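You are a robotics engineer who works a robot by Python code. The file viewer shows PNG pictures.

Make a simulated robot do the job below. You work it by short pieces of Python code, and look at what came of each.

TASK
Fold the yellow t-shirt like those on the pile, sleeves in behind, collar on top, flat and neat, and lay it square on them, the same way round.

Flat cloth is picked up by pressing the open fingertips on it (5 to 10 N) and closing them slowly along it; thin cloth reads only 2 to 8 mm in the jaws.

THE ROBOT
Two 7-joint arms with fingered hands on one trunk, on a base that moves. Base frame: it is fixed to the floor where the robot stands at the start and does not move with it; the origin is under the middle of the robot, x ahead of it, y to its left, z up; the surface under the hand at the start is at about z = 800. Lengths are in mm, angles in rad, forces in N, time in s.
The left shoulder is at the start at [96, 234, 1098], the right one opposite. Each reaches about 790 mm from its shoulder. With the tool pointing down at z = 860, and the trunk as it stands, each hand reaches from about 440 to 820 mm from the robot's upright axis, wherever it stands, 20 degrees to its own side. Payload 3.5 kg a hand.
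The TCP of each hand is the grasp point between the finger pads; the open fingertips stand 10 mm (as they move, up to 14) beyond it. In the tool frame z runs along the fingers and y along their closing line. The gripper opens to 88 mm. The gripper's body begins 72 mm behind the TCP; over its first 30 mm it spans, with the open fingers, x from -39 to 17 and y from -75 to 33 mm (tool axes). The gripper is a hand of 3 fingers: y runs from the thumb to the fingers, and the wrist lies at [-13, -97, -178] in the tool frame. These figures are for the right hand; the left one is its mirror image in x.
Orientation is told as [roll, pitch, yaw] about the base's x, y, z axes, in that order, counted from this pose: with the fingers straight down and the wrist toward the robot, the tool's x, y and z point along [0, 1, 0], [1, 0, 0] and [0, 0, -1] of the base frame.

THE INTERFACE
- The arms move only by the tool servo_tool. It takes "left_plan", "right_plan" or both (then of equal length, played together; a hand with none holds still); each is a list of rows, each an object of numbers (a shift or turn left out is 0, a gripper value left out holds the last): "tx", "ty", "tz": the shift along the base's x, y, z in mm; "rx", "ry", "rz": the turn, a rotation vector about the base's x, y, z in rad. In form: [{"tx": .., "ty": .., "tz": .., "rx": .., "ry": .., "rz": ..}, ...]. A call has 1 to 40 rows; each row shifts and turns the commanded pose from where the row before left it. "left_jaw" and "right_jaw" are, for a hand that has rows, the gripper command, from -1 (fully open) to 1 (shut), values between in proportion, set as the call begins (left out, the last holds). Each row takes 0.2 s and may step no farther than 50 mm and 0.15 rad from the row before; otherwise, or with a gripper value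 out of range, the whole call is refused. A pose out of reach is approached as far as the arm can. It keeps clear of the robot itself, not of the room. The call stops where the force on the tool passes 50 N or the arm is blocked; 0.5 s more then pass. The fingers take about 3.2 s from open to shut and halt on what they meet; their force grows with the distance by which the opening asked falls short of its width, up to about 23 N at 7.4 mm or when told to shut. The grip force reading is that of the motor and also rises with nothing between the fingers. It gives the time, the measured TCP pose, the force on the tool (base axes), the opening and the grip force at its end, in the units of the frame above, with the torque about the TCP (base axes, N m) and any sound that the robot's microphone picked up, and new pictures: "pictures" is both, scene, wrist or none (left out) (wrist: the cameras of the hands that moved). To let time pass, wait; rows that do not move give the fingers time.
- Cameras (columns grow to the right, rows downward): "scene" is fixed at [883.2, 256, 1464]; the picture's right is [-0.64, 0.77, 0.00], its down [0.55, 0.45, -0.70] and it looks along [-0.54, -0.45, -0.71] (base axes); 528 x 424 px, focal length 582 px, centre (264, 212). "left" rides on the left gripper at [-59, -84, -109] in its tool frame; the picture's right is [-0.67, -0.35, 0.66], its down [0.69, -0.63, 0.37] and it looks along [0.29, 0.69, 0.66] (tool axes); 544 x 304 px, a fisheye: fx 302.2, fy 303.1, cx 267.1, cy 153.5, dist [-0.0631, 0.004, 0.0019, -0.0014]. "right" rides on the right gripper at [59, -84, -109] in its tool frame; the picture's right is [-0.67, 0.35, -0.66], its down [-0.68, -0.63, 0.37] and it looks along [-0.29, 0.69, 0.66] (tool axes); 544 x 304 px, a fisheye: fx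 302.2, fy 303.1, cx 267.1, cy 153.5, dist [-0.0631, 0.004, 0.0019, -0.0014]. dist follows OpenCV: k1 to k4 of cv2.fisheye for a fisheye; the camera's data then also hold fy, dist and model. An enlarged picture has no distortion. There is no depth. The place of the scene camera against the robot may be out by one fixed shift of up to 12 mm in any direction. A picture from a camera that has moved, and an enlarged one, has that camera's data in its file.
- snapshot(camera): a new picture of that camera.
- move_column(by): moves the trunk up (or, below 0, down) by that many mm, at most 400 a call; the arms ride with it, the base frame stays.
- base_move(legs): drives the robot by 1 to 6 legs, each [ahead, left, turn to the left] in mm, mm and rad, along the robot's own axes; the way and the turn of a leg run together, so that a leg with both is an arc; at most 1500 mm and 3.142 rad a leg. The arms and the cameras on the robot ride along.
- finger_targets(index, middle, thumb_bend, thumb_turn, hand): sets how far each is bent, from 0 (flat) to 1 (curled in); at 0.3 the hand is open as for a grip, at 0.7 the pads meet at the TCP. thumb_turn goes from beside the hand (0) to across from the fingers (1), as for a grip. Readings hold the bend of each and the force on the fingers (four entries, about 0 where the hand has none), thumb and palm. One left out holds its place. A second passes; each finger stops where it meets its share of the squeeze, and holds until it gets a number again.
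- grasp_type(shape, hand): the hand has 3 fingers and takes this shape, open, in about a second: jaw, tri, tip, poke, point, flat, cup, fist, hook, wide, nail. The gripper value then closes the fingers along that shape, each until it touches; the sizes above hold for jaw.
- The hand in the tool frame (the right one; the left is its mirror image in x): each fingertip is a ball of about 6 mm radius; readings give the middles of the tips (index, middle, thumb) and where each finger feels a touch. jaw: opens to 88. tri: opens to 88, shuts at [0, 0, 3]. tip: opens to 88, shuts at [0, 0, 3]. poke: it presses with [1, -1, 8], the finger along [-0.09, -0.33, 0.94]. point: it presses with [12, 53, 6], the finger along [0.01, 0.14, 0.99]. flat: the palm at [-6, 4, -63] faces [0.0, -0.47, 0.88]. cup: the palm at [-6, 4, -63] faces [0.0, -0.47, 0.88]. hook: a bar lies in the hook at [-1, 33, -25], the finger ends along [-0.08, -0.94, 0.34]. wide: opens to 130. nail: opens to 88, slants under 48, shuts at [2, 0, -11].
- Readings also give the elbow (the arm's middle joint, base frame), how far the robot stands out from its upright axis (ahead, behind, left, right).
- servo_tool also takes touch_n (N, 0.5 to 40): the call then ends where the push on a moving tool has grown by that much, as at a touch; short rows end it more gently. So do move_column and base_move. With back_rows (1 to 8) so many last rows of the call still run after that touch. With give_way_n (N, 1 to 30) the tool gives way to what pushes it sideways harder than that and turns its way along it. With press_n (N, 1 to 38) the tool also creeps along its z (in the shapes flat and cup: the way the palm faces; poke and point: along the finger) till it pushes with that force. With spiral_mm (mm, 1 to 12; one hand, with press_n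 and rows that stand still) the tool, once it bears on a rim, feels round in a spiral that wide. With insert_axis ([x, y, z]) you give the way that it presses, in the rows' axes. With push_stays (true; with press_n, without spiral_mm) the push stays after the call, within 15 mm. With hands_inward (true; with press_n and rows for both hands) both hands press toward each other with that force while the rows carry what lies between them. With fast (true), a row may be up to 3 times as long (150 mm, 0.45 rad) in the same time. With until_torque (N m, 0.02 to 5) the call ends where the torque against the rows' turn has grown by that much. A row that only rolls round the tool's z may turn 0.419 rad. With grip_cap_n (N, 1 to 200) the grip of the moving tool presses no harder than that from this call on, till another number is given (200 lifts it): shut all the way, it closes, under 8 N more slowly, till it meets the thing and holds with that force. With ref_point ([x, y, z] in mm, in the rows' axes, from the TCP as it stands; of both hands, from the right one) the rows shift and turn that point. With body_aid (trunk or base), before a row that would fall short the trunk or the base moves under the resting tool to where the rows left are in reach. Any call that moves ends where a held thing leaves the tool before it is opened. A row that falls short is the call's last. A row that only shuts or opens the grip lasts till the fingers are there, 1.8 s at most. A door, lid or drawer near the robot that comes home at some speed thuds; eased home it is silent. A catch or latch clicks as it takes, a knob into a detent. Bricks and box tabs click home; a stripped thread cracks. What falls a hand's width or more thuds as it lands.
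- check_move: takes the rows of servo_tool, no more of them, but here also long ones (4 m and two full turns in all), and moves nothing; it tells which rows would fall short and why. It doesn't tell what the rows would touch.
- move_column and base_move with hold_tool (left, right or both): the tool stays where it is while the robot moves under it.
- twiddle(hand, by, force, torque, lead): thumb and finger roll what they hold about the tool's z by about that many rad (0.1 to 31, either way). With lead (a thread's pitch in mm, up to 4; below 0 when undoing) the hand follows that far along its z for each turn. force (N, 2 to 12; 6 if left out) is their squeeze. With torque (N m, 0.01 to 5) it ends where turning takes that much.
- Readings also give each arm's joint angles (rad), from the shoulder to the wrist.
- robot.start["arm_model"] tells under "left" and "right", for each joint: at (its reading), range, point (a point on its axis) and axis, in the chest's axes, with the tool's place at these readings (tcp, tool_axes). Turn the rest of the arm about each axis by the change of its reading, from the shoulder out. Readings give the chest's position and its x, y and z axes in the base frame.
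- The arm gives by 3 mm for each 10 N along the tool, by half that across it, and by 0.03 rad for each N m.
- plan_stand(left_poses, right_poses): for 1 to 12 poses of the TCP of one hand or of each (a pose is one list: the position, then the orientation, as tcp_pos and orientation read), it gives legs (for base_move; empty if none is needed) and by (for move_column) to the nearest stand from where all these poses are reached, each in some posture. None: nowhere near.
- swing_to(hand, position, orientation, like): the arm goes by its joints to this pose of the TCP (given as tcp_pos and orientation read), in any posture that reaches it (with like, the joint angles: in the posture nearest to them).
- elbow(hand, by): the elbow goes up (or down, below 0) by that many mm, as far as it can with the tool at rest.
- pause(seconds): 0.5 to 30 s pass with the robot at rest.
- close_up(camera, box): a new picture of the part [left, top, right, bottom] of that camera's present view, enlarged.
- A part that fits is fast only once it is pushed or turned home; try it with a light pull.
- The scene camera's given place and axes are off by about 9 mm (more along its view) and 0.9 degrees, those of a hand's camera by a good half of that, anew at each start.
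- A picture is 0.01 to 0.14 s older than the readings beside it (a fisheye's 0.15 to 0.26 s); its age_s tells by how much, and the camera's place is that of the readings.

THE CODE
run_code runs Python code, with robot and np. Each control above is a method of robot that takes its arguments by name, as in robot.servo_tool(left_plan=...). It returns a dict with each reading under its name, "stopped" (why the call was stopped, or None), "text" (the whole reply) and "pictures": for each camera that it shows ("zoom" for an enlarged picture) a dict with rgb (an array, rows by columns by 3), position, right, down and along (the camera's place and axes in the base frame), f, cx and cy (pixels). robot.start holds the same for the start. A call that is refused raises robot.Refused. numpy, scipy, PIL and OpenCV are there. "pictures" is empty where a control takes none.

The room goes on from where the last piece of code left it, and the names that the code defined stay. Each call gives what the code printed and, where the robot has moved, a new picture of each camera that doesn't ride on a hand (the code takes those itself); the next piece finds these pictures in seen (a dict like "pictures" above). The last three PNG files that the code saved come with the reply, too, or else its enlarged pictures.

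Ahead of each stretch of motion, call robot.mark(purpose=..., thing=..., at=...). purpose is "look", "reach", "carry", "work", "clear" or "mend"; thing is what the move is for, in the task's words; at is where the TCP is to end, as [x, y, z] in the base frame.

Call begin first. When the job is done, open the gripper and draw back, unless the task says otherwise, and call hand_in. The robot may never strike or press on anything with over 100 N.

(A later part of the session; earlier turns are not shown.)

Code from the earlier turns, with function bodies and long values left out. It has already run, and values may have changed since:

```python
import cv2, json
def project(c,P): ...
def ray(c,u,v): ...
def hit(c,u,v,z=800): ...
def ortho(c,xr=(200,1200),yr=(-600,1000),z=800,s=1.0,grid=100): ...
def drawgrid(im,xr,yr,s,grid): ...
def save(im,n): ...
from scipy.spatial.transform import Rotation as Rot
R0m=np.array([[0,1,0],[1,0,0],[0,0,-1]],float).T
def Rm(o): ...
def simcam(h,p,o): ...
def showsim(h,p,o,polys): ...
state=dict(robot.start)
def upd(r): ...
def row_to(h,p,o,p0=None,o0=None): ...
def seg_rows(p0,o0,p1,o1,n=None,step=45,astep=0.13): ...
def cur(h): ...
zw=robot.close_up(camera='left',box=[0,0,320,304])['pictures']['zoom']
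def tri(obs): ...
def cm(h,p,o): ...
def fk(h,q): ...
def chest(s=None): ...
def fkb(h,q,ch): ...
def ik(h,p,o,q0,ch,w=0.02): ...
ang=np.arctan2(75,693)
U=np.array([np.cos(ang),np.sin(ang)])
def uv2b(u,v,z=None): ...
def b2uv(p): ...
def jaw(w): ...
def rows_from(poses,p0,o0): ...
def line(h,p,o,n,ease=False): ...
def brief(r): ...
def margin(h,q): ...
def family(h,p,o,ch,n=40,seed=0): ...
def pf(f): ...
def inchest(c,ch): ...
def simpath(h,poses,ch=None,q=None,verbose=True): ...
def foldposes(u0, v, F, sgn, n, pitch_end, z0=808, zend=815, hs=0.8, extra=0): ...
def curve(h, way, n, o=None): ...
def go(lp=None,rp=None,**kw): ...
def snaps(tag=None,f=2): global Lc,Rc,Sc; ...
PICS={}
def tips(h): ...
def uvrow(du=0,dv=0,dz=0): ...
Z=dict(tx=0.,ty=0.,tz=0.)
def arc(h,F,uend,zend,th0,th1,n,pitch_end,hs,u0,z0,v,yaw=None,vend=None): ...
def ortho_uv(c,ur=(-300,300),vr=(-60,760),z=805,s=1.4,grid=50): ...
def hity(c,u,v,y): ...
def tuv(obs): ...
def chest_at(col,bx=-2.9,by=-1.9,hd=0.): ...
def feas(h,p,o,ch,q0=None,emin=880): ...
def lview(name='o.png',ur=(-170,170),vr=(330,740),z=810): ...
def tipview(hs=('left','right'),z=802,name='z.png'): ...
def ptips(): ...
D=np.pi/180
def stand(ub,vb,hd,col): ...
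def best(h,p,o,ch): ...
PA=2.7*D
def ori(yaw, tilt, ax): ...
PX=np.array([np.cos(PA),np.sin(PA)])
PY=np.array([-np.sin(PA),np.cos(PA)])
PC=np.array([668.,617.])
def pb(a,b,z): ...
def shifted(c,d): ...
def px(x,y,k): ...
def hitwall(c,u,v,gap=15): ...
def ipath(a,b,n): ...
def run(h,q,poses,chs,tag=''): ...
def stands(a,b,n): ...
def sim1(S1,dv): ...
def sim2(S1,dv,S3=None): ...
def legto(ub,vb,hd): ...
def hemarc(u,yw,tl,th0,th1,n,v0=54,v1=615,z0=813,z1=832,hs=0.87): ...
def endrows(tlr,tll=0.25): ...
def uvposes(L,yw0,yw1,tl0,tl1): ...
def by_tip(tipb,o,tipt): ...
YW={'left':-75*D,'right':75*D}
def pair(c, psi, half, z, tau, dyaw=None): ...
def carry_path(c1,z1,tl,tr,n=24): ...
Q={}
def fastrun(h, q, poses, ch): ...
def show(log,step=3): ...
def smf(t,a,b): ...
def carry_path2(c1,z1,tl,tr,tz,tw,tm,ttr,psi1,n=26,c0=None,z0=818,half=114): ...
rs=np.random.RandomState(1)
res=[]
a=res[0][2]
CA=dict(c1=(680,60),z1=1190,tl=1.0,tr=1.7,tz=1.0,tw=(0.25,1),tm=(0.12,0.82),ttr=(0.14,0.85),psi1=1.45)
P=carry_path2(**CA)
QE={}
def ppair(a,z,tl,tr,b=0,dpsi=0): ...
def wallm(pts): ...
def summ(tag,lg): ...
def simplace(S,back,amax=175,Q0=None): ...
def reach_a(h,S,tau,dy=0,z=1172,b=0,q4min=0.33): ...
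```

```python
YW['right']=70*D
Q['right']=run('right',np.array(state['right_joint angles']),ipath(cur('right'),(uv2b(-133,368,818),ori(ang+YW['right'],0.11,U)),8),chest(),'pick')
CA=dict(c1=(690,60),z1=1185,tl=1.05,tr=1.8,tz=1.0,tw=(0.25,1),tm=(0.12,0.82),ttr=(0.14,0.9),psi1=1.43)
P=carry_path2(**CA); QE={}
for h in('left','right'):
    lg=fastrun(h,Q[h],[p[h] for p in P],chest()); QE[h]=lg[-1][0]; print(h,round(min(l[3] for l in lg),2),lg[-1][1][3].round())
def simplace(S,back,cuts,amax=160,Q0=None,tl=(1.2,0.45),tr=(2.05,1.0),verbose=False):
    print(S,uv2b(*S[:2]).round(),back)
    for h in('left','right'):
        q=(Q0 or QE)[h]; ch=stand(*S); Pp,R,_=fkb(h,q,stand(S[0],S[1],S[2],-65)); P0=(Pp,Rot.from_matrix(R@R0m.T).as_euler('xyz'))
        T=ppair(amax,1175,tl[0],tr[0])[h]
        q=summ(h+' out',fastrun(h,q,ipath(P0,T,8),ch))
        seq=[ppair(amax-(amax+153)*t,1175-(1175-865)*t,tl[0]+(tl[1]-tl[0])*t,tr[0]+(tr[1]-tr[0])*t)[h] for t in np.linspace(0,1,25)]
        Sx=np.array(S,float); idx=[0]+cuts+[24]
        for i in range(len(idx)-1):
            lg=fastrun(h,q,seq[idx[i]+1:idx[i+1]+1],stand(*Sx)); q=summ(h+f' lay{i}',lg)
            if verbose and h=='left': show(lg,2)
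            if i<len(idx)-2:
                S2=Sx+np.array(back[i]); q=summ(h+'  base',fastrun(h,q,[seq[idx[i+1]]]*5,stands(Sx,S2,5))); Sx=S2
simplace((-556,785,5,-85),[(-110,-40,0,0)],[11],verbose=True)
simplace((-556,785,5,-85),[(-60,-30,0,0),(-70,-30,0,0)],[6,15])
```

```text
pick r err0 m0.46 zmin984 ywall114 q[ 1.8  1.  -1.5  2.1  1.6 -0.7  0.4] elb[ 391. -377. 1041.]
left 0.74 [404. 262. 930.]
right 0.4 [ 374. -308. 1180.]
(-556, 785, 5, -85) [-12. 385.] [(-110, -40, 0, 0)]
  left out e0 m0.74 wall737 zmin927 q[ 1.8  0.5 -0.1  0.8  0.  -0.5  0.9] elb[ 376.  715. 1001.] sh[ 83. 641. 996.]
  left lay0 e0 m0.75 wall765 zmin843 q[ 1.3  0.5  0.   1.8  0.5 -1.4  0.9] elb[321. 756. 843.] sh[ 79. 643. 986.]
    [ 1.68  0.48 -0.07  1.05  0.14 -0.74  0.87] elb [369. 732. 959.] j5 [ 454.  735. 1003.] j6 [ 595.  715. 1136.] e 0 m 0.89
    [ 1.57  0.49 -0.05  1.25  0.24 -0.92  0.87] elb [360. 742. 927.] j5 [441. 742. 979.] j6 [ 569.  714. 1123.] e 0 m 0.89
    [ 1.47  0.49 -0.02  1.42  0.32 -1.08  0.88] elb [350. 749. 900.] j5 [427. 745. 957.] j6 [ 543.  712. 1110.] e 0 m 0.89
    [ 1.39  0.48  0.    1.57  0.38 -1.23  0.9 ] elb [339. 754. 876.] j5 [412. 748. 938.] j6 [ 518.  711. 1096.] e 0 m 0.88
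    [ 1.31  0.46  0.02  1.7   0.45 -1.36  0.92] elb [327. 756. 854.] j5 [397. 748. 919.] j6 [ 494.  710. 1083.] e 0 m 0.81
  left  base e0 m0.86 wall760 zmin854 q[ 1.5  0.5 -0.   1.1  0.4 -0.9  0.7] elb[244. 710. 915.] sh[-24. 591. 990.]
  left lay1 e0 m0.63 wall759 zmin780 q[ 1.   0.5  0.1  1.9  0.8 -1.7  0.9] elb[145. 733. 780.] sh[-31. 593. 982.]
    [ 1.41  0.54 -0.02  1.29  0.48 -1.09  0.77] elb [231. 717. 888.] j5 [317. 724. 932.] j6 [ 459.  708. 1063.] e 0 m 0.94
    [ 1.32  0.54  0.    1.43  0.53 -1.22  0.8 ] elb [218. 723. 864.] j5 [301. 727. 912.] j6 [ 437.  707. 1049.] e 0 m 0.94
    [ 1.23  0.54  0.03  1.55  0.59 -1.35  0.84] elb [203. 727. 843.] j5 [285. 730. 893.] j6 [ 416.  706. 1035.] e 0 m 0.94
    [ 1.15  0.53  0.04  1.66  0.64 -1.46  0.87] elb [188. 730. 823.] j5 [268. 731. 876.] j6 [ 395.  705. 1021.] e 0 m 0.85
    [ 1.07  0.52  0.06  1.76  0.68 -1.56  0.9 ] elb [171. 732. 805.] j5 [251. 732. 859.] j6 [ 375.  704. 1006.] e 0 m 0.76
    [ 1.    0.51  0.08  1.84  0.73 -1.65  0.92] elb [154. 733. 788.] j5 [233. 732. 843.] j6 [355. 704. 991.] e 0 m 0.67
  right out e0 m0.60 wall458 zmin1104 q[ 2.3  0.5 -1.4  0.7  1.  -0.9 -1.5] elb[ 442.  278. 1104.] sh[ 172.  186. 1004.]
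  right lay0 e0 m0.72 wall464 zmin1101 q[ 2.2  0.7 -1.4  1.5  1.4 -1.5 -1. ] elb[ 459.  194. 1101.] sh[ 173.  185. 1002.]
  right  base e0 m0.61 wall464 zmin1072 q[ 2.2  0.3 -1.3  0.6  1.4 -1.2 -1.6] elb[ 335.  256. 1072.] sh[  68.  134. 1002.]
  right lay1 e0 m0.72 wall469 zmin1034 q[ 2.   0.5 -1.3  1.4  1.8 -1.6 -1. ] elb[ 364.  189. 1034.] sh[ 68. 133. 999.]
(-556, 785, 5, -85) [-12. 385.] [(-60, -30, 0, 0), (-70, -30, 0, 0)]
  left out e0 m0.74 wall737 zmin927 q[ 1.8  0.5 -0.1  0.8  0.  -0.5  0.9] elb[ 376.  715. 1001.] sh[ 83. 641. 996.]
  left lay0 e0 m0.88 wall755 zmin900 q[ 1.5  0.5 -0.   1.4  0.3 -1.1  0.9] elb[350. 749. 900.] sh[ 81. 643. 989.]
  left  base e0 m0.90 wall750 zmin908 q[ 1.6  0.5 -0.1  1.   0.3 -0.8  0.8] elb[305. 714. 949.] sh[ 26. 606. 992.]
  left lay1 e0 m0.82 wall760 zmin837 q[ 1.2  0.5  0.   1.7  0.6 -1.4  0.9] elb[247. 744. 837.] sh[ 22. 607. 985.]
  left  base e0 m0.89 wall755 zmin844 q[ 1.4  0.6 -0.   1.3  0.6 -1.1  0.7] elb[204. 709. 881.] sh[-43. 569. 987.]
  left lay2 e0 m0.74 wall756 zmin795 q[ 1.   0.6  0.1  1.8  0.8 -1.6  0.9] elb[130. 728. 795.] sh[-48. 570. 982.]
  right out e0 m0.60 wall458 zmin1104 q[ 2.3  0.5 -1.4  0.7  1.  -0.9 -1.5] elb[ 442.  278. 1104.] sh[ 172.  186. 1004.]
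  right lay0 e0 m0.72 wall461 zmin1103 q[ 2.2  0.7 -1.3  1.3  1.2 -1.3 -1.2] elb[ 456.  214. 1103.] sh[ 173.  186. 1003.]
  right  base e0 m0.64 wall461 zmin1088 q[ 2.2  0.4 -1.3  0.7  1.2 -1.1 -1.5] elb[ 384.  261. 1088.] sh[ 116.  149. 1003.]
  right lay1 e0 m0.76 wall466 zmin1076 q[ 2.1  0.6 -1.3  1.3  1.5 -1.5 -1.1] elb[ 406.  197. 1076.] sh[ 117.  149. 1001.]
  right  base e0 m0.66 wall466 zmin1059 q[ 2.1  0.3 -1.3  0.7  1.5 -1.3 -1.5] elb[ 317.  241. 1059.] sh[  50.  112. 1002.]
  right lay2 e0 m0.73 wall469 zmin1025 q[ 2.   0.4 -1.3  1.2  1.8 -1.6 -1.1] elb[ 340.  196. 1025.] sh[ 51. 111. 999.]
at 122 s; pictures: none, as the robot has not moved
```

```python
c2=PICS['push2'][1]; c3=PICS['above3'][1]
save(np.hstack([cv2.resize((255*(c['rgb'][:70,:220]/255.)**0.6).astype(np.uint8),None,fx=5,fy=5,interpolation=cv2.INTER_CUBIC) for c in (c2,)]),'z1.png')
def az(c,u,v): d=ray(c,u,v); return c['position'][:2],d[:2]/np.linalg.norm(d[:2])
def inter(a,b):
    t=np.linalg.solve(np.c_[a[1],-b[1]],b[0]-a[0]); return a[0]+t[0]*a[1]
print('door/frame',inter(az(zw,420,456),az(c2,132,21)),'frame outer',inter(az(zw,400,443),az(c2,160,25)),'table corner',hit(c2,157,28,800).round(),hit(c3,285,0,800).round())
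simplace((-556,785,5,-85),[(-60,-60,0,130)],[7],verbose=True)
simplace((-556,785,5,-85),[(-50,-50,0,70),(-30,-30,0,100)],[6,14])
```

```text
door/frame [100.97288986 775.41154199] frame outer [152.09202614 785.3140327 ] table corner [147. 798. 800.] [370. 829. 800.]
(-556, 785, 5, -85) [-12. 385.] [(-60, -60, 0, 130)]
  left out e0 m0.74 wall737 zmin927 q[ 1.8  0.5 -0.1  0.8  0.  -0.5  0.9] elb[ 376.  715. 1001.] sh[ 83. 641. 996.]
  left lay0 e0 m0.88 wall758 zmin888 q[ 1.4  0.5 -0.   1.5  0.4 -1.2  0.9] elb[344. 752. 888.] sh[ 81. 643. 988.]
    [ 1.68  0.48 -0.07  1.05  0.14 -0.74  0.87] elb [369. 732. 959.] j5 [ 454.  735. 1003.] j6 [ 595.  715. 1136.] e 0 m 0.89
    [ 1.57  0.49 -0.05  1.25  0.24 -0.92  0.87] elb [360. 742. 927.] j5 [441. 742. 979.] j6 [ 569.  714. 1123.] e 0 m 0.89
    [ 1.47  0.49 -0.02  1.42  0.32 -1.08  0.88] elb [350. 749. 900.] j5 [427. 745. 957.] j6 [ 543.  712. 1110.] e 0 m 0.89
  left  base e0 m0.41 wall751 zmin915 q[ 1.4  0.4 -0.1  0.4 -0.  -0.1  0.8] elb[ 249.  656. 1091.] sh[ -34.  565. 1146.]
  left lay1 e0 m0.62 wall771 zmin913 q[ 0.6  0.6 -0.2  1.6  0.5 -1.1  0.9] elb[ 69. 737. 913.] sh[ -46.  566. 1135.]
    [ 1.22  0.47 -0.2   0.8   0.13 -0.37  0.82] elb [ 224.  683. 1042.] j5 [ 318.  702. 1041.] j6 [ 506.  711. 1090.] e 0 m 0.76
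    [ 1.1   0.5  -0.2   1.    0.21 -0.52  0.83] elb [ 202.  698. 1012.] j5 [ 297.  713. 1017.] j6 [ 482.  709. 1076.] e 0 m 0.9
    [ 1.    0.52 -0.2   1.15  0.28 -0.64  0.85] elb [181. 709. 989.] j5 [276. 720. 998.] j6 [ 459.  708. 1063.] e 0 m 0.92
    [ 0.91  0.54 -0.2   1.28  0.33 -0.75  0.86] elb [161. 717. 970.] j5 [256. 725. 981.] j6 [ 437.  707. 1049.] e 0 m 0.94
    [ 0.82  0.55 -0.2   1.39  0.38 -0.83  0.87] elb [140. 724. 954.] j5 [236. 729. 965.] j6 [ 416.  706. 1035.] e 0 m 0.95
    [ 0.74  0.56 -0.19  1.48  0.42 -0.91  0.89] elb [120. 729. 940.] j5 [215. 733. 951.] j6 [ 395.  705. 1021.] e 0 m 0.97
    [ 0.67  0.58 -0.19  1.55  0.45 -0.98  0.9 ] elb [100. 733. 928.] j5 [195. 735. 939.] j6 [ 375.  704. 1006.] e 0 m 0.96
    [ 0.59  0.58 -0.19  1.62  0.48 -1.03  0.91] elb [ 79. 736. 918.] j5 [175. 737. 927.] j6 [355. 704. 991.] e 0 m 0.9
  right out e0 m0.60 wall458 zmin1104 q[ 2.3  0.5 -1.4  0.7  1.  -0.9 -1.5] elb[ 442.  278. 1104.] sh[ 172.  186. 1004.]
  right lay0 e0 m0.72 wall462 zmin1103 q[ 2.2  0.7 -1.3  1.3  1.2 -1.4 -1.2] elb[ 457.  209. 1103.] sh[ 173.  186. 1003.]
  right  base e69 m0.16 wall462 zmin1107 q[ 1.9  0.4 -1.7  1.   1.  -0.9 -1. ] elb[ 293.  292. 1126.] sh[  57.  105. 1153.]
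  right lay1 e45 m-0.75 wall469 zmin1041 q[ 1.8 -0.6 -1.1 -0.7  1.9 -1.1 -2.3] elb[ 157.  387. 1108.] sh[  57.  105. 1154.]
(-556, 785, 5, -85) [-12. 385.] [(-50, -50, 0, 70), (-30, -30, 0, 100)]
  left out e0 m0.74 wall737 zmin927 q[ 1.8  0.5 -0.1  0.8  0.  -0.5  0.9] elb[ 376.  715. 1001.] sh[ 83. 641. 996.]
  left lay0 e0 m0.88 wall755 zmin900 q[ 1.5  0.5 -0.   1.4  0.3 -1.1  0.9] elb[350. 749. 900.] sh[ 81. 643. 989.]
  left  base e0 m0.82 wall749 zmin917 q[ 1.4  0.5 -0.1  0.9  0.2 -0.5  0.8] elb[ 274.  693. 1010.] sh[1.000e+00 5.810e+02 1.077e+03]
  left lay1 e0 m0.91 wall753 zmin908 q[ 1.   0.5 -0.1  1.5  0.4 -1.   0.9] elb[203. 732. 908.] sh[  -3.  582. 1071.]
  left  base e0 m0.79 wall744 zmin932 q[ 1.   0.5 -0.2  0.8  0.3 -0.4  0.7] elb[ 163.  671. 1044.] sh[ -72.  541. 1183.]
  left lay2 e0 m0.88 wall739 zmin953 q[ 0.6  0.5 -0.2  1.4  0.4 -0.8  0.8] elb[ 60. 702. 962.] sh[ -78.  541. 1177.]
  right out e0 m0.60 wall458 zmin1104 q[ 2.3  0.5 -1.4  0.7  1.  -0.9 -1.5] elb[ 442.  278. 1104.] sh[ 172.  186. 1004.]
  right lay0 e0 m0.72 wall461 zmin1103 q[ 2.2  0.7 -1.3  1.3  1.2 -1.3 -1.2] elb[ 456.  214. 1103.] sh[ 173.  186. 1003.]
  right  base e2 m0.16 wall461 zmin1111 q[ 2.   0.1 -1.4  0.2  1.2 -0.8 -1.7] elb[ 334.  302. 1121.] sh[  93.  123. 1088.]
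  right lay1 e6 m-0.75 wall466 zmin1112 q[ 2.2 -0.4 -0.9 -0.7  1.6 -0.8 -2.4] elb[ 211.  399. 1125.] sh[  91.  123. 1092.]
  right  base e71 m-0.62 wall465 zmin1094 q[ 1.6 -0.  -1.4  0.3  1.2 -0.8 -1.6] elb[ 306.  179. 1152.] sh[  23.   78. 1192.]
  right lay2 e49 m-0.20 wall469 zmin1041 q[ 1.6 -0.4 -1.2 -0.2  1.6 -1.  -2. ] elb[ 194.  319. 1124.] sh[  23.   79. 1193.]
at 122 s; pictures: z1.png
```

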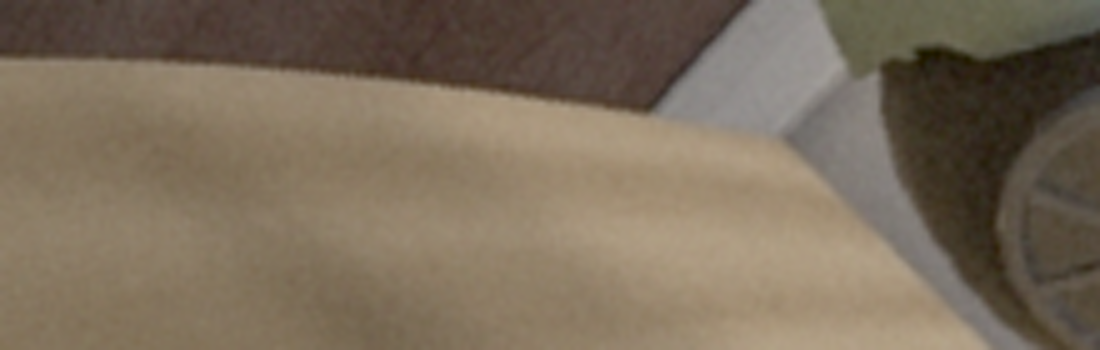

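```python
BL,BR=92,-114
def ppose(h,a,z,tau,db=0): return (np.r_[PC+a*PX+((BL if h=='left' else BR)+db)*PY,z],ori(PA+np.pi/2+YW[h],-tau,PY))
def layseq(h,amax=160,n=24,zt=1175,af=-153,zf=865):
    S=[]
    for t in np.linspace(0,1,n+1):
        tau=np.interp(t,[0,0.08,0.25,0.45,0.7,1],[1.2,1.0,0.55,0.2,0.2,0.4]) if h=='left' else np.interp(t,[0,0.1,0.5,1],[2.05,1.85,1.35,1.0])
        S.append(ppose(h,amax+(af-amax)*t,zt+(zf-zt)*t,tau))
    return S
def simplace2(S,back,cuts,Q0=None,verbose=False):
    print(S,uv2b(*S[:2]).round(),back,cuts)
    for h in('left','right'):
        q=(Q0 or QE)[h]; ch=stand(*S); Pp,R,_=fkb(h,q,stand(S[0],S[1],S[2],-65)); P0=(Pp,Rot.from_matrix(R@R0m.T).as_euler('xyz'))
        seq=layseq(h); q=summ(h+' out',fastrun(h,q,ipath(P0,seq[0],8),ch))
        Sx=np.array(S,float); idx=[0]+cuts+[24]
        for i in range(len(idx)-1):
            lg=fastrun(h,q,seq[idx[i]+1:idx[i+1]+1],stand(*Sx)); q=summ(h+f' lay{i}',lg)
            if verbose and h=='left': show(lg,2)
            if i<len(idx)-2:
                S2=Sx+np.array(back[i]); q=summ(h+'  base',fastrun(h,q,[seq[idx[i+1]]]*5,stands(Sx,S2,5))); Sx=S2
simplace2((-556,780,5,-85),[(-50,-50,4,120)],[15],verbose=True)
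simplace2((-556,780,5,-85),[(-60,-70,0,140)],[17])
```

```text
(-556, 780, 5, -85) [-11. 380.] [(-50, -50, 4, 120)] [15]
  left out e0 m0.75 wall728 zmin927 q[ 1.8  0.4 -0.1  0.8 -0.  -0.5  0.9] elb[379. 702. 999.] sh[ 84. 636. 996.]
  left lay0 e0 m0.40 wall719 zmin884 q[ 1.5  0.2  0.3  1.6  0.8 -2.5  1.1] elb[363. 671. 884.] sh[ 82. 638. 990.]
    [ 1.76  0.47 -0.09  0.99  0.28 -0.93  0.84] elb [375. 715. 983.] j5 [ 459.  717. 1030.] j6 [ 596.  693. 1166.] e 0 m 0.87
    [ 1.76  0.46 -0.03  1.08  0.46 -1.28  0.82] elb [376. 715. 982.] j5 [ 455.  715. 1035.] j6 [ 579.  692. 1184.] e 0 m 0.86
    [ 1.78  0.43  0.03  1.1   0.6  -1.61  0.85] elb [378. 708. 986.] j5 [ 455.  709. 1044.] j6 [ 571.  692. 1199.] e 0 m 0.84
    [ 1.75  0.4   0.09  1.17  0.68 -1.86  0.9 ] elb [378. 702. 976.] j5 [ 453.  704. 1036.] j6 [ 561.  691. 1197.] e 0 m 0.8
    [ 1.73  0.36  0.15  1.22  0.75 -2.11  0.97] elb [379. 693. 966.] j5 [ 452.  697. 1028.] j6 [ 555.  691. 1193.] e 0 m 0.76
    [ 1.65  0.3   0.21  1.36  0.8  -2.29  1.03] elb [377. 685. 937.] j5 [ 445.  690. 1004.] j6 [ 538.  690. 1175.] e 0 m 0.57
    [ 1.55  0.24  0.25  1.55  0.83 -2.41  1.06] elb [369. 676. 900.] j5 [432. 683. 972.] j6 [ 512.  689. 1149.] e 0 m 0.45
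  left  base e0 m0.63 wall703 zmin904 q[ 1.3  0.3 -0.1  0.9  0.6 -1.4  0.7] elb[ 230.  670. 1035.] sh[ -39.  574. 1133.]
  left lay1 e0 m0.72 wall720 zmin880 q[ 0.6  0.3 -0.1  1.7  0.5 -1.3  0.8] elb[ 88. 688. 880.] sh[ -49.  574. 1124.]
    [ 1.15  0.32 -0.05  1.14  0.64 -1.49  0.74] elb [209. 677. 994.] j5 [ 302.  688. 1015.] j6 [ 472.  687. 1110.] e 0 m 0.72
    [ 0.99  0.32 -0.06  1.34  0.61 -1.47  0.77] elb [178. 683. 952.] j5 [271. 691. 977.] j6 [ 437.  685. 1076.] e 0 m 0.72
    [ 0.84  0.33 -0.07  1.5   0.56 -1.41  0.77] elb [144. 687. 919.] j5 [237. 693. 943.] j6 [ 403.  684. 1043.] e 0 m 0.73
    [ 0.69  0.33 -0.09  1.62  0.51 -1.31  0.77] elb [107. 688. 891.] j5 [201. 694. 913.] j6 [ 370.  682. 1008.] e 0 m 0.73
  right out e0 m0.60 wall458 zmin1104 q[ 2.3  0.4 -1.4  0.6  1.  -0.9 -1.5] elb[ 441.  280. 1104.] sh[ 173.  181. 1004.]
  right lay0 e0 m0.71 wall465 zmin1099 q[ 2.2  0.7 -1.3  1.6  1.8 -1.6 -0.9] elb[ 460.  190. 1099.] sh[ 173.  180. 1002.]
  right  base e0 m0.80 wall465 zmin1111 q[ 1.8  0.4 -1.4  1.   1.5 -1.2 -1.2] elb[ 373.  217. 1150.] sh[  86.  121. 1142.]
  right lay1 e0 m0.81 wall469 zmin1041 q[ 1.6  0.4 -1.5  1.3  1.5 -1.3 -0.9] elb[ 377.  195. 1109.] sh[  86.  120. 1139.]
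(-556, 780, 5, -85) [-11. 380.] [(-60, -70, 0, 140)] [17]
  left out e0 m0.75 wall728 zmin927 q[ 1.8  0.4 -0.1  0.8 -0.  -0.5  0.9] elb[379. 702. 999.] sh[ 84. 636. 996.]
  left lay0 e0 m0.33 wall719 zmin851 q[ 1.4  0.1  0.3  1.8  0.9 -2.5  1.1] elb[350. 660. 851.] sh[ 81. 638. 988.]
  left  base e0 m0.59 wall700 zmin872 q[ 1.1  0.4 -0.   1.1  0.6 -1.4  0.7] elb[ 203.  662. 1011.] sh[ -40.  550. 1152.]
  left lay1 e0 m0.78 wall706 zmin900 q[ 0.6  0.4 -0.   1.6  0.5 -1.1  0.7] elb[ 81. 672. 900.] sh[ -48.  551. 1146.]
  right out e0 m0.60 wall458 zmin1104 q[ 2.3  0.4 -1.4  0.6  1.  -0.9 -1.5] elb[ 441.  280. 1104.] sh[ 173.  181. 1004.]
  right lay0 e0 m0.71 wall466 zmin1094 q[ 2.2  0.7 -1.3  1.7  1.8 -1.6 -0.8] elb[ 461.  187. 1094.] sh[ 173.  180. 1002.]
  right  base e0 m0.50 wall466 zmin1106 q[ 1.7  0.1 -1.4  0.6  1.5 -1.1 -1.4] elb[ 316.  240. 1141.] sh[  55.   89. 1163.]
  right lay1 e0 m0.52 wall469 zmin1041 q[ 1.6  0.2 -1.5  1.   1.5 -1.2 -1.2] elb[ 328.  208. 1108.] sh[  55.   88. 1161.]
at 122 s; pictures: none, as the robot has not moved
```

```python
robot.mark(purpose='reach',thing='fold of the yellow t-shirt',at=uv2b(73,356,818).tolist())
lp=curve('left',[uv2b(73,380,940),uv2b(73,356,858)],12,ori(ang+YW['left'],0.11,U)); rp=curve('right',[uv2b(-133,380,925),uv2b(-131,356,858)],12,ori(ang+YW['right'],0.11,U))
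r=go(lp,rp,left_jaw=jaw(52),right_jaw=jaw(52))
snaps('pre4'); ptips(); tipview(z=812)
save(np.hstack([ortho_uv(c,ur=(-200,170),vr=(280,520),z=815,s=1.6) for c in (Sc,Lc,Rc)]),'o.png')
```

```text
t 125.9 stopped None
left [660.2, 25.8, 858.1] [0.031, 0.106, -1.192] F [-1.5, -1.7, 1.1] w 52.9 g 0.0 ff [0.0, 0.0, 0.0, 0.1, 0.1, 0.0] 
   q [1.522, 0.358, -0.375, 1.07, 1.639, -1.92, 0.089] elb [406.0, 234.0, 935.0]
right [457.0, 3.4, 857.8] [0.033, -0.105, 1.323] F [0.0, 0.4, 0.0] w 51.8 g 0.0 ff [0.1, 0.0, 0.1, 0.1, 0.0, 0.0] 
   q [1.812, 1.037, -1.358, 2.091, 1.759, -0.827, 0.412] elb [381.0, -392.0, 1058.0]
chest [60.3, -8.0, 1016.5] 0.323 travel [-106.0, 348.0] base [-6.6, -8.0, 0.005] out [710.0, 240.0, 310.0, 450.0]
left [[77.0, 325.0, 851.0], [91.0, 327.0, 852.0], [65.0, 388.0, 858.0]]
right [[-125.0, 387.0, 857.0], [-111.0, 383.0, 857.0], [-142.0, 326.0, 852.0]]
at 126 s; pictures: scene, h.png, z.png, o.png
```

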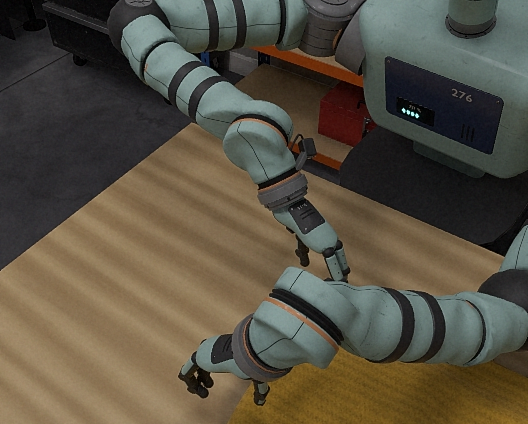

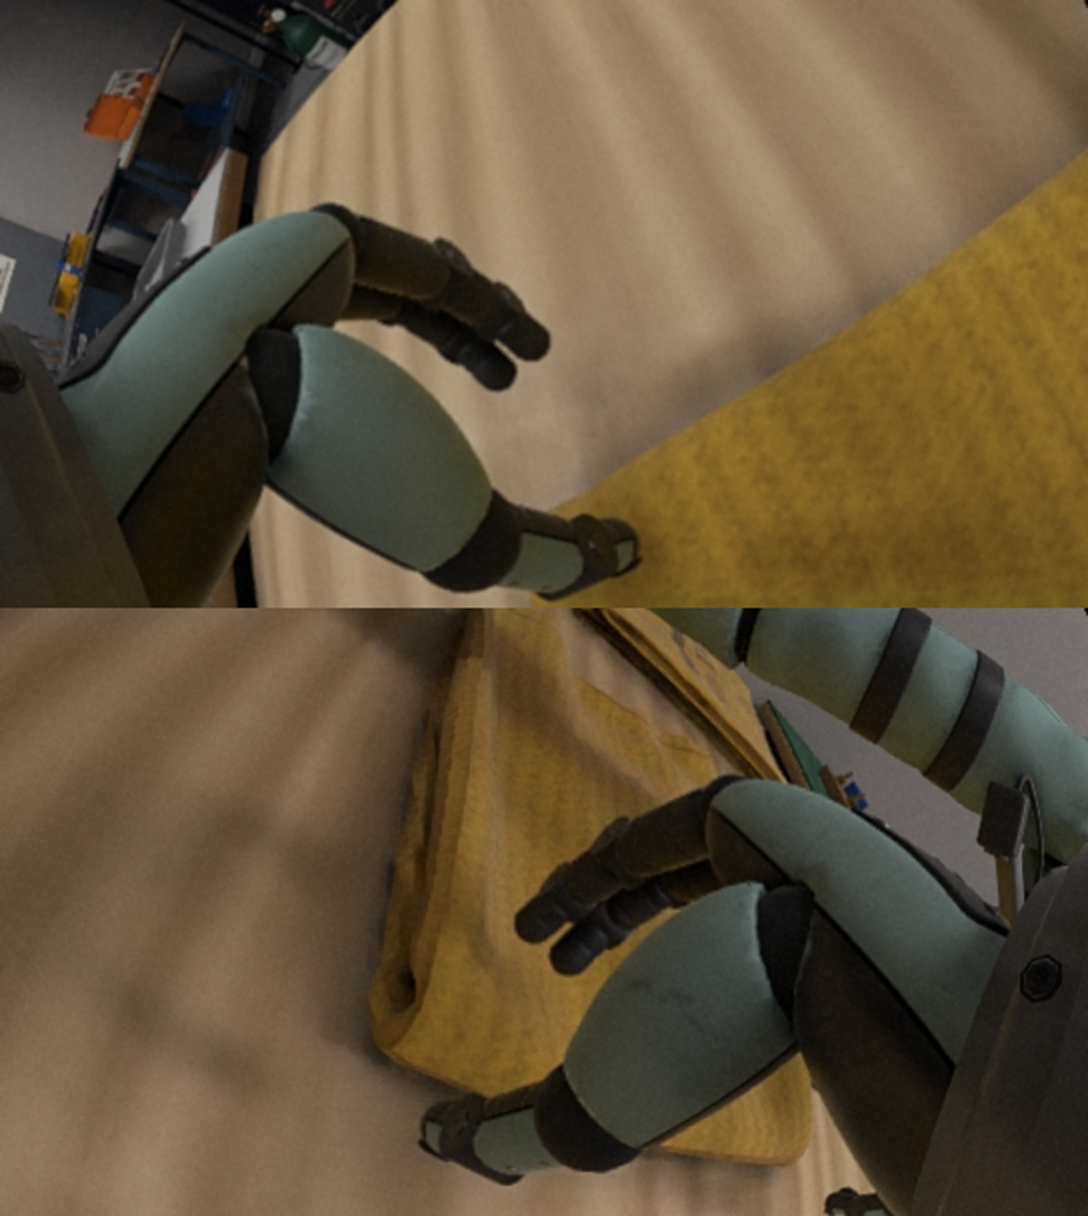

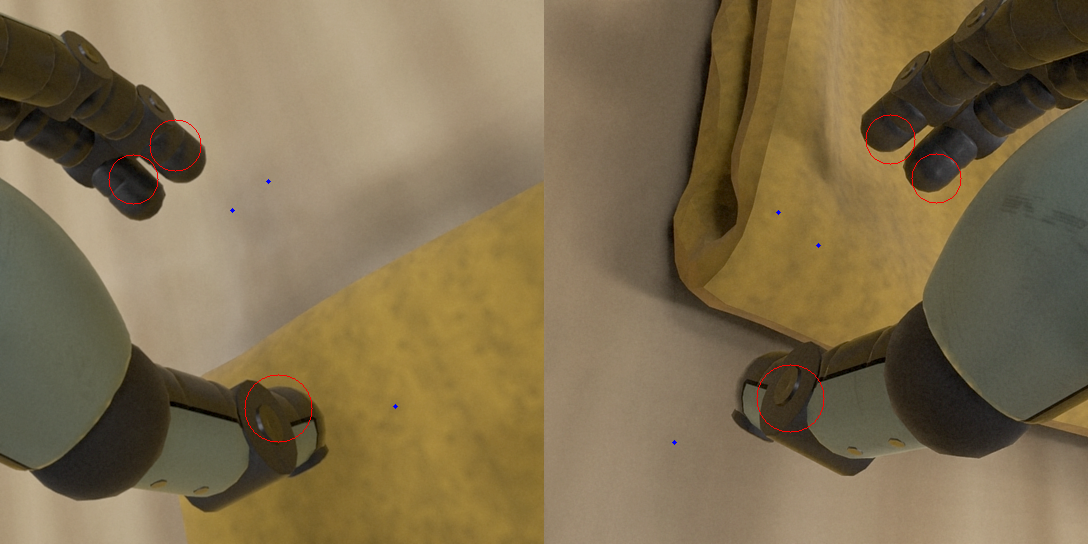

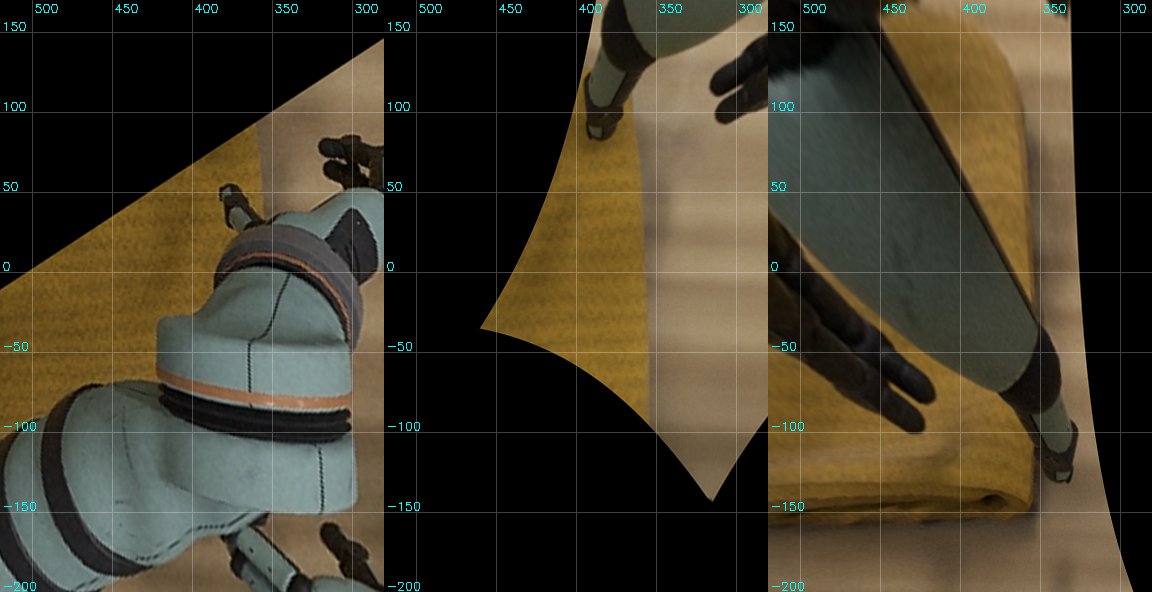

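```python
def down(h,u,v,z,t,n=3):
    return line(h,uv2b(u,v,z),ori(ang+YW[h],t,U),n)
r=upd(robot.servo_tool(left_plan=down('left',74,361,819,0.135,4)+[Z]*8,right_plan=down('right',-131,357,819,0.135,4)+[Z]*8,press_n=7)); brief(r); ptips()
snaps('press4'); tipview(z=806)
```

```text
t 128.8 stopped None
left [660.2, 30.7, 824.7] [0.038, 0.136, -1.201] F [-1.8, -0.7, 1.6] w 52.9 g 0.0 ff [0.0, 0.0, 0.0, 0.1, 0.0, 0.0] 
   q [1.475, 0.347, -0.394, 1.058, 1.588, -1.876, 0.03] elb [401.0, 235.0, 920.0]
right [456.8, 6.2, 814.4] [0.044, -0.127, 1.333] F [0.3, -0.9, 6.0] w 52.9 g 0.1 ff [0.0, 0.0, 0.0, 0.0, 2.5, 0.0] 
   q [1.7, 1.0, -1.379, 2.072, 1.628, -0.754, 0.382] elb [384.0, -391.0, 1025.0]
chest [59.8, -8.1, 1016.6] 0.322 travel [-106.0, 348.0] base [-6.6, -8.0, 0.005] out [710.0, 240.0, 310.0, 450.0]
left [[77.0, 330.0, 817.0], [91.0, 332.0, 818.0], [66.0, 393.0, 826.0]]
right [[-126.0, 390.0, 815.0], [-111.0, 386.0, 815.0], [-141.0, 329.0, 807.0]]
at 129 s; pictures: scene, h.png, z.png
```

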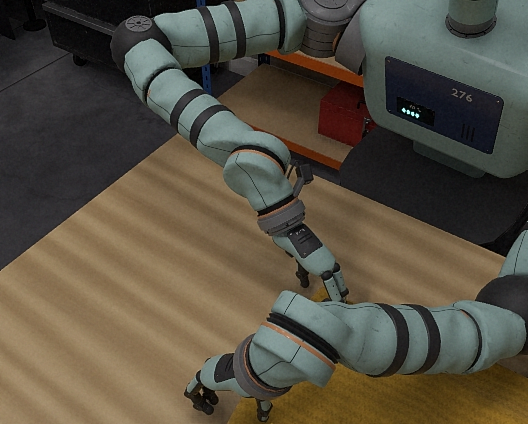

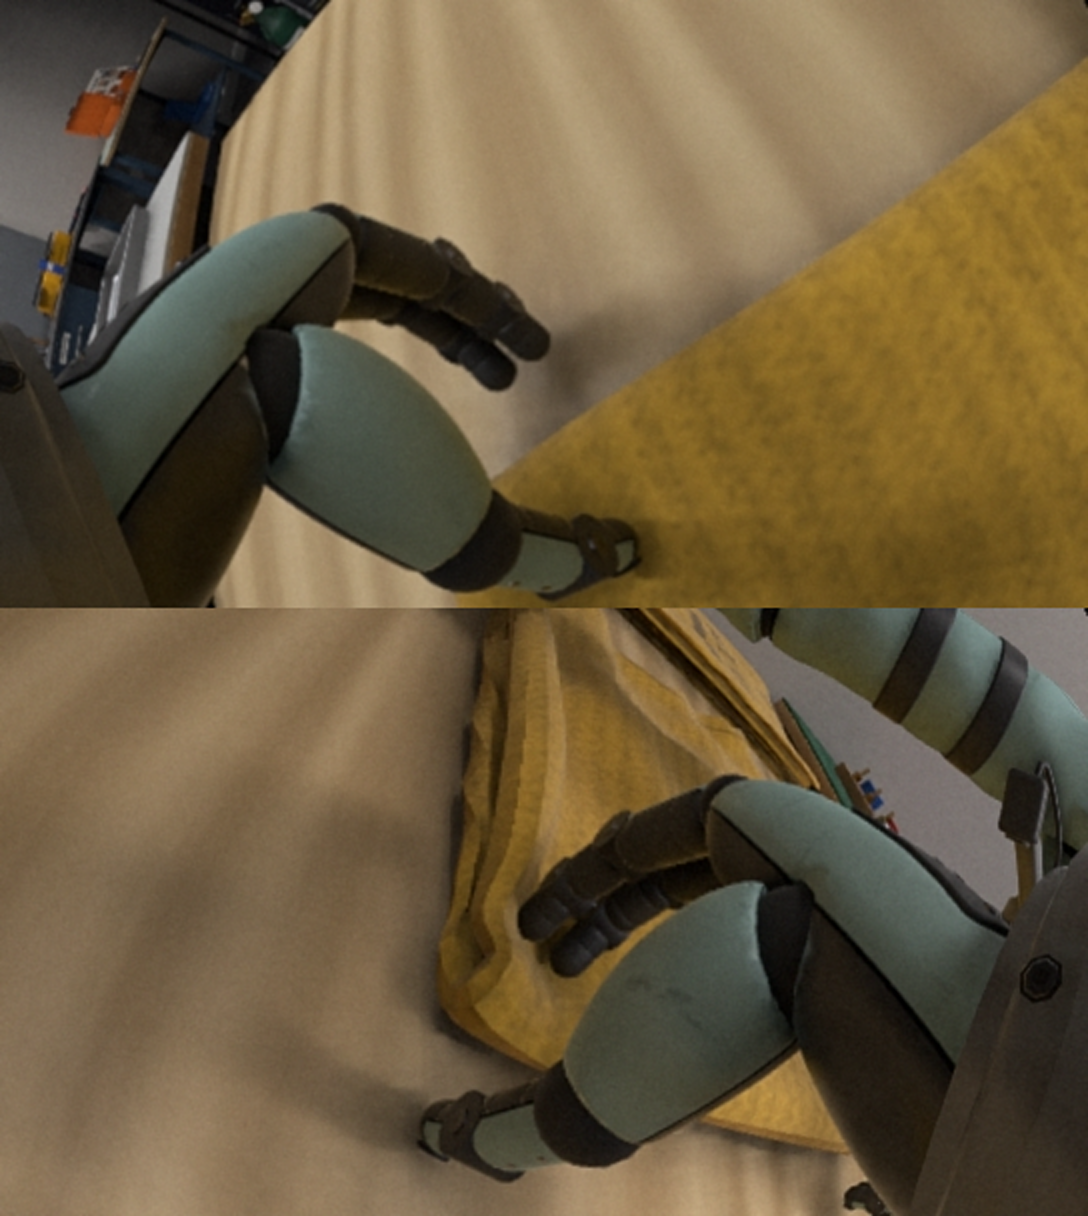

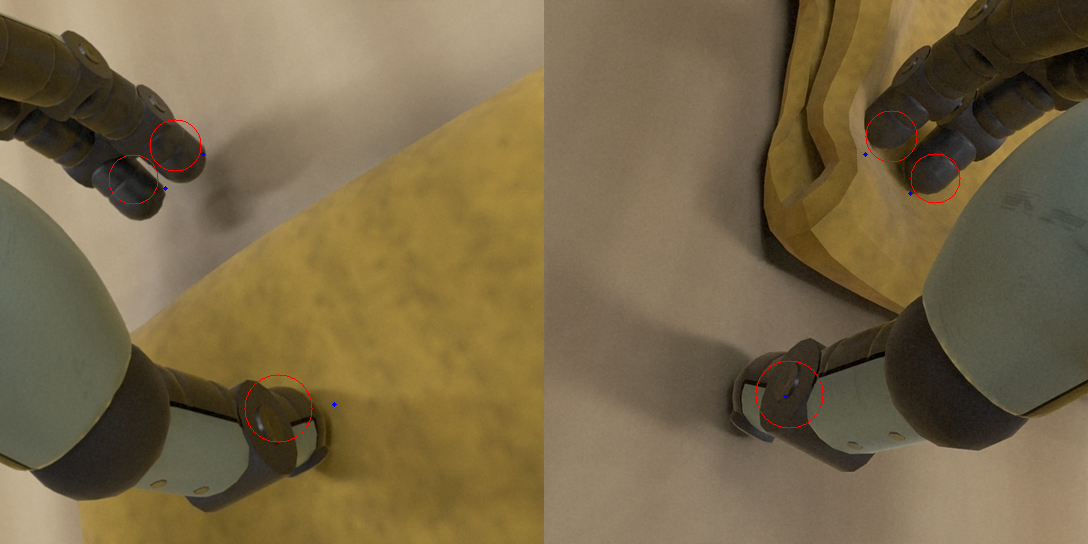

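```python
r=upd(robot.servo_tool(left_plan=[uvrow(0,0,-5.5),uvrow(0,0,-3),uvrow(0,0,-1.8),Z,Z,Z])); brief(r); ptips()
```

```text
t 130.5 stopped None
left [660.0, 30.2, 815.0] [0.038, 0.136, -1.201] F [-1.1, -0.9, 2.1] w 51.1 g 0.0 ff [0.0, 0.1, 0.0, 0.0, 0.1, 0.1] 
   q [1.459, 0.342, -0.398, 1.054, 1.571, -1.855, 0.012] elb [399.0, 235.0, 915.0]
right [456.6, 5.8, 814.4] [0.045, -0.127, 1.33] F [-0.6, -1.5, 6.5] w 53.6 g 0.1 ff [0.0, 0.0, 0.1, 0.0, 3.1, 0.0] 
   q [1.698, 1.0, -1.379, 2.073, 1.627, -0.754, 0.386] elb [383.0, -391.0, 1025.1]
chest [59.5, -8.3, 1016.6] 0.322 travel [-106.0, 348.0] base [-6.6, -8.0, 0.005] out [710.0, 240.0, 310.0, 450.0]
left [[77.0, 330.0, 807.0], [91.0, 332.0, 808.0], [66.0, 392.0, 817.0]]
right [[-127.0, 390.0, 816.0], [-111.0, 385.0, 815.0], [-143.0, 328.0, 808.0]]
at 131 s; pictures: scene
```

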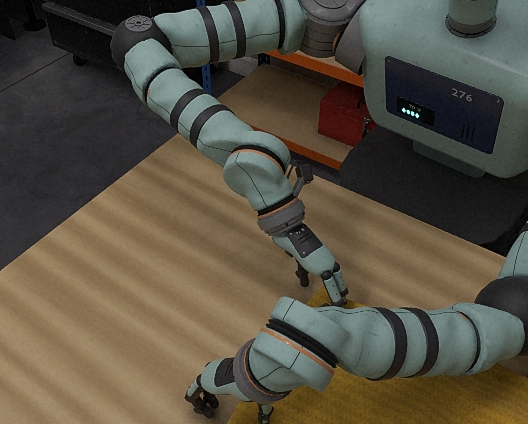

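```python
robot.mark(purpose='work',thing='pinch the fold of the yellow t-shirt',at=uv2b(68,382,815).tolist())
dl=-np.array([np.cos(YW['left']),np.sin(YW['left'])])*2.5; dr=np.array([np.cos(YW['right']),np.sin(YW['right'])])*2.5
r=upd(robot.servo_tool(left_plan=[uvrow(dl[0],dl[1],-0.05)]*9+[Z]*3,right_plan=[uvrow(dr[0],dr[1],0.25)]*9+[Z]*3,left_jaw=1,right_jaw=1)); brief(r); ptips()
snaps('pinch4'); tipview(z=806)
```

```text
t 133.4 stopped None
left [651.2, 50.7, 814.9] [0.038, 0.136, -1.201] F [-0.4, -3.1, 3.5] w 0.0 g 23.4 ff [0.0, 0.0, 0.0, 0.0, 0.1, 0.1] 
   q [1.407, 0.393, -0.387, 1.152, 1.614, -1.899, 0.049] elb [394.0, 255.0, 905.0]
right [462.3, 28.0, 816.4] [0.045, -0.129, 1.332] F [0.7, 0.1, 5.9] w 5.5 g 22.9 ff [0.1, 0.0, 0.1, 0.0, 0.0, 0.0] 
   q [1.721, 0.927, -1.379, 2.014, 1.621, -0.766, 0.412] elb [394.0, -371.0, 1024.0]
chest [59.3, -8.2, 1016.6] 0.322 travel [-106.0, 348.0] base [-6.6, -8.0, 0.005] out [700.0, 240.0, 330.0, 430.0]
left [[63.0, 378.0, 811.0], [79.0, 383.0, 811.0], [66.0, 395.0, 813.0]]
right [[-127.0, 385.0, 814.0], [-112.0, 381.0, 816.0], [-125.0, 368.0, 814.0]]
at 134 s; pictures: scene, h.png, z.png
```

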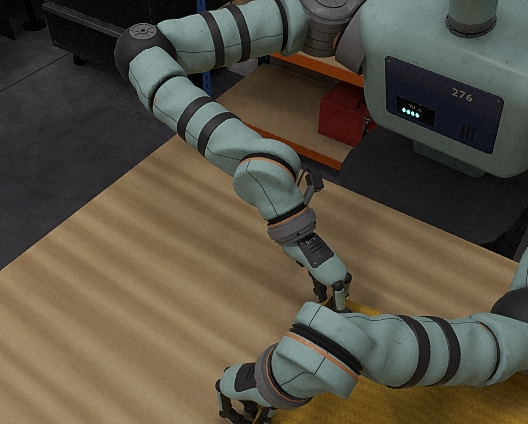

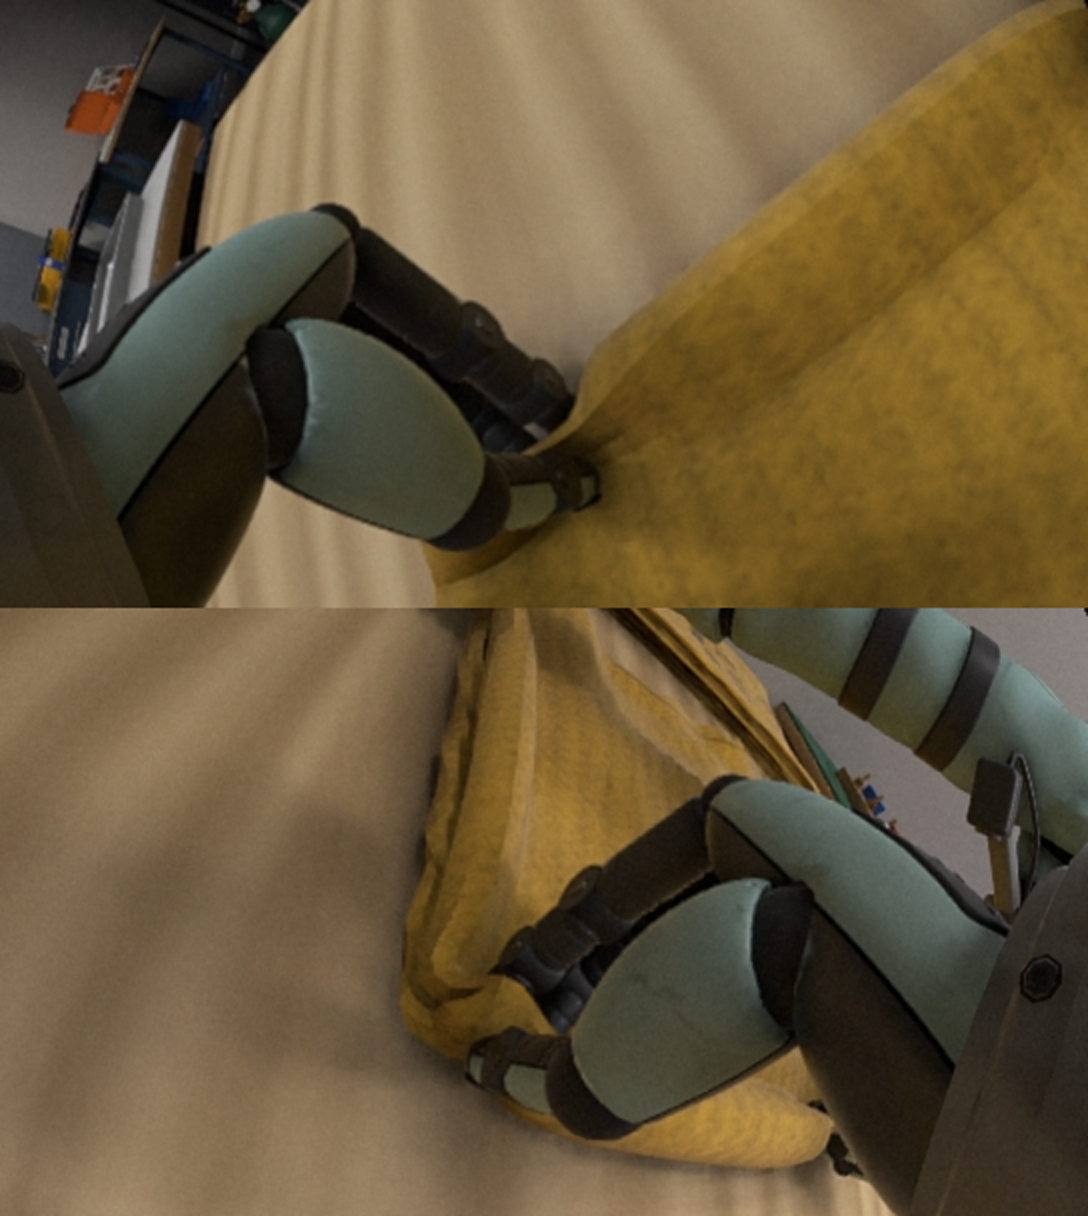

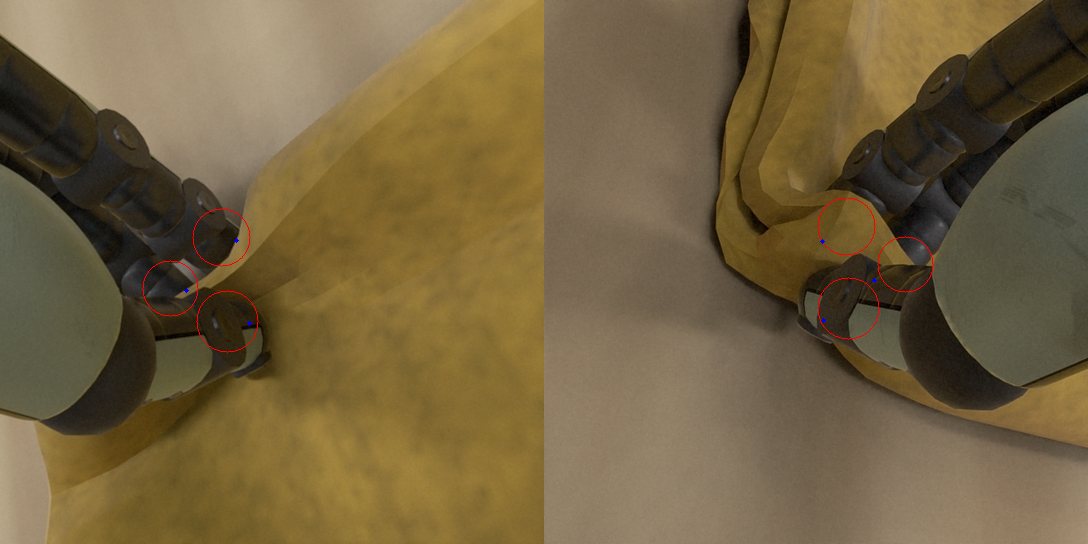

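```python
gl=b2uv(cur('left')[0]); gr=b2uv(cur('right')[0]); print(gl,gr)
BL,BR=gl[0]+19,gr[0]+19; C0=uv2b(-19,(gl[1]+gr[1])/2); OFF={'left':(BL,(gl[1]-gr[1])/2),'right':(BR,(gr[1]-gl[1])/2)}
def pair2(c,psi,z,tau):
    ax=np.array([np.cos(psi),np.sin(psi)]); nv=np.array([-ax[1],ax[0]])
    return {h:(np.r_[np.array(c)+OFF[h][0]*ax+OFF[h][1]*nv,z],ori(psi+YW[h],-tau[h],ax)) for h in('left','right')}
def carry3(c1,cm_,z1,tl,tr,tz,tw,ttr,psi1,n=34):
    P=[]
    for k in range(1,n+1):
        t=k/n; z=816+(z1-816)*(0.7*np.clip(t/tz,0,1)+0.3*smf(t,0,tz)); s=smf(t,0.0,1.0)*0.5+0.5*t
        c=(1-s)**2*C0+2*s*(1-s)*np.array(cm_)+s*s*np.array(c1)
        P.append(pair2(c,ang+(psi1-ang)*smf(t,*tw),z,{'left':-0.135+(tl+0.135)*smf(t,0.05,1),'right':-0.135+(tr+0.135)*smf(t,*ttr)}))
    return P
rs=np.random.RandomState(2); res=[]; qn={h:np.array(state[h+'_joint angles']) for h in('left','right')}
for i in range(260):
    a=dict(c1=(rs.uniform(620,720),rs.uniform(20,160)),cm_=(rs.uniform(520,680),rs.uniform(30,200)),z1=1185,tl=1.0,tr=rs.uniform(1.6,1.9),tz=rs.uniform(0.7,0.95),tw=(rs.uniform(0.3,0.5),1),ttr=(rs.uniform(0.02,0.25),rs.uniform(0.5,1)),psi1=1.43)
    P=carry3(**a); lr=fastrun('right',qn['right'],[p['right'] for p in P],chest())
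    z=np.array([p['right'][0][2] for p in P]); w=np.interp(1080,z,smf(np.arange(1,35)/34,*a['tw']))
    res.append((min(l[3] for l in lr)-0.01*max(l[2] for l in lr),w,a))
res.sort(key=lambda x:-(min(x[0],0.3)-0.5*x[1]))
for s,w,a in res[:6]: print(round(s,2),round(w,2),{k:np.round(v,2).tolist() for k,v in a.items()})
for s,w,a in res[:3]:
    P=carry3(**a); print(robot.check_move(left_plan=rows_from([p['left'] for p in P],*cur('left')),right_plan=rows_from([p['right'] for p in P],*cur('right')))['text'].split('\n')[0])
```

```text
[ 67.15849155 381.6898178 ] [-123.08731826  379.44663931]
0.23 0.22 {'c1': [667.8, 45.16], 'cm_': [677.16, 86.99], 'z1': 1185, 'tl': 1.0, 'tr': 1.88, 'tz': 0.81, 'tw': [0.37, 1.0], 'ttr': [0.15, 0.96], 'psi1': 1.43}
0.18 0.12 {'c1': [710.99, 47.29], 'cm_': [639.89, 54.05], 'z1': 1185, 'tl': 1.0, 'tr': 1.62, 'tz': 0.79, 'tw': [0.42, 1.0], 'ttr': [0.14, 0.92], 'psi1': 1.43}
0.27 0.32 {'c1': [671.8, 111.63], 'cm_': [665.09, 94.88], 'z1': 1185, 'tl': 1.0, 'tr': 1.8, 'tz': 0.85, 'tw': [0.34, 1.0], 'ttr': [0.18, 0.93], 'psi1': 1.43}
0.18 0.15 {'c1': [663.67, 22.11], 'cm_': [662.86, 34.96], 'z1': 1185, 'tl': 1.0, 'tr': 1.71, 'tz': 0.72, 'tw': [0.34, 1.0], 'ttr': [0.24, 0.69], 'psi1': 1.43}
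0.22 0.25 {'c1': [659.86, 31.81], 'cm_': [666.29, 168.81], 'z1': 1185, 'tl': 1.0, 'tr': 1.72, 'tz': 0.87, 'tw': [0.41, 1.0], 'ttr': [0.16, 0.93], 'psi1': 1.43}
0.3 0.4 {'c1': [696.29, 117.94], 'cm_': [623.65, 50.67], 'z1': 1185, 'tl': 1.0, 'tr': 1.6, 'tz': 0.89, 'tw': [0.32, 1.0], 'ttr': [0.08, 0.99], 'psi1': 1.43}
every row is in reach
every row is in reach
every row is in reach
at 134 s; pictures: scene
```

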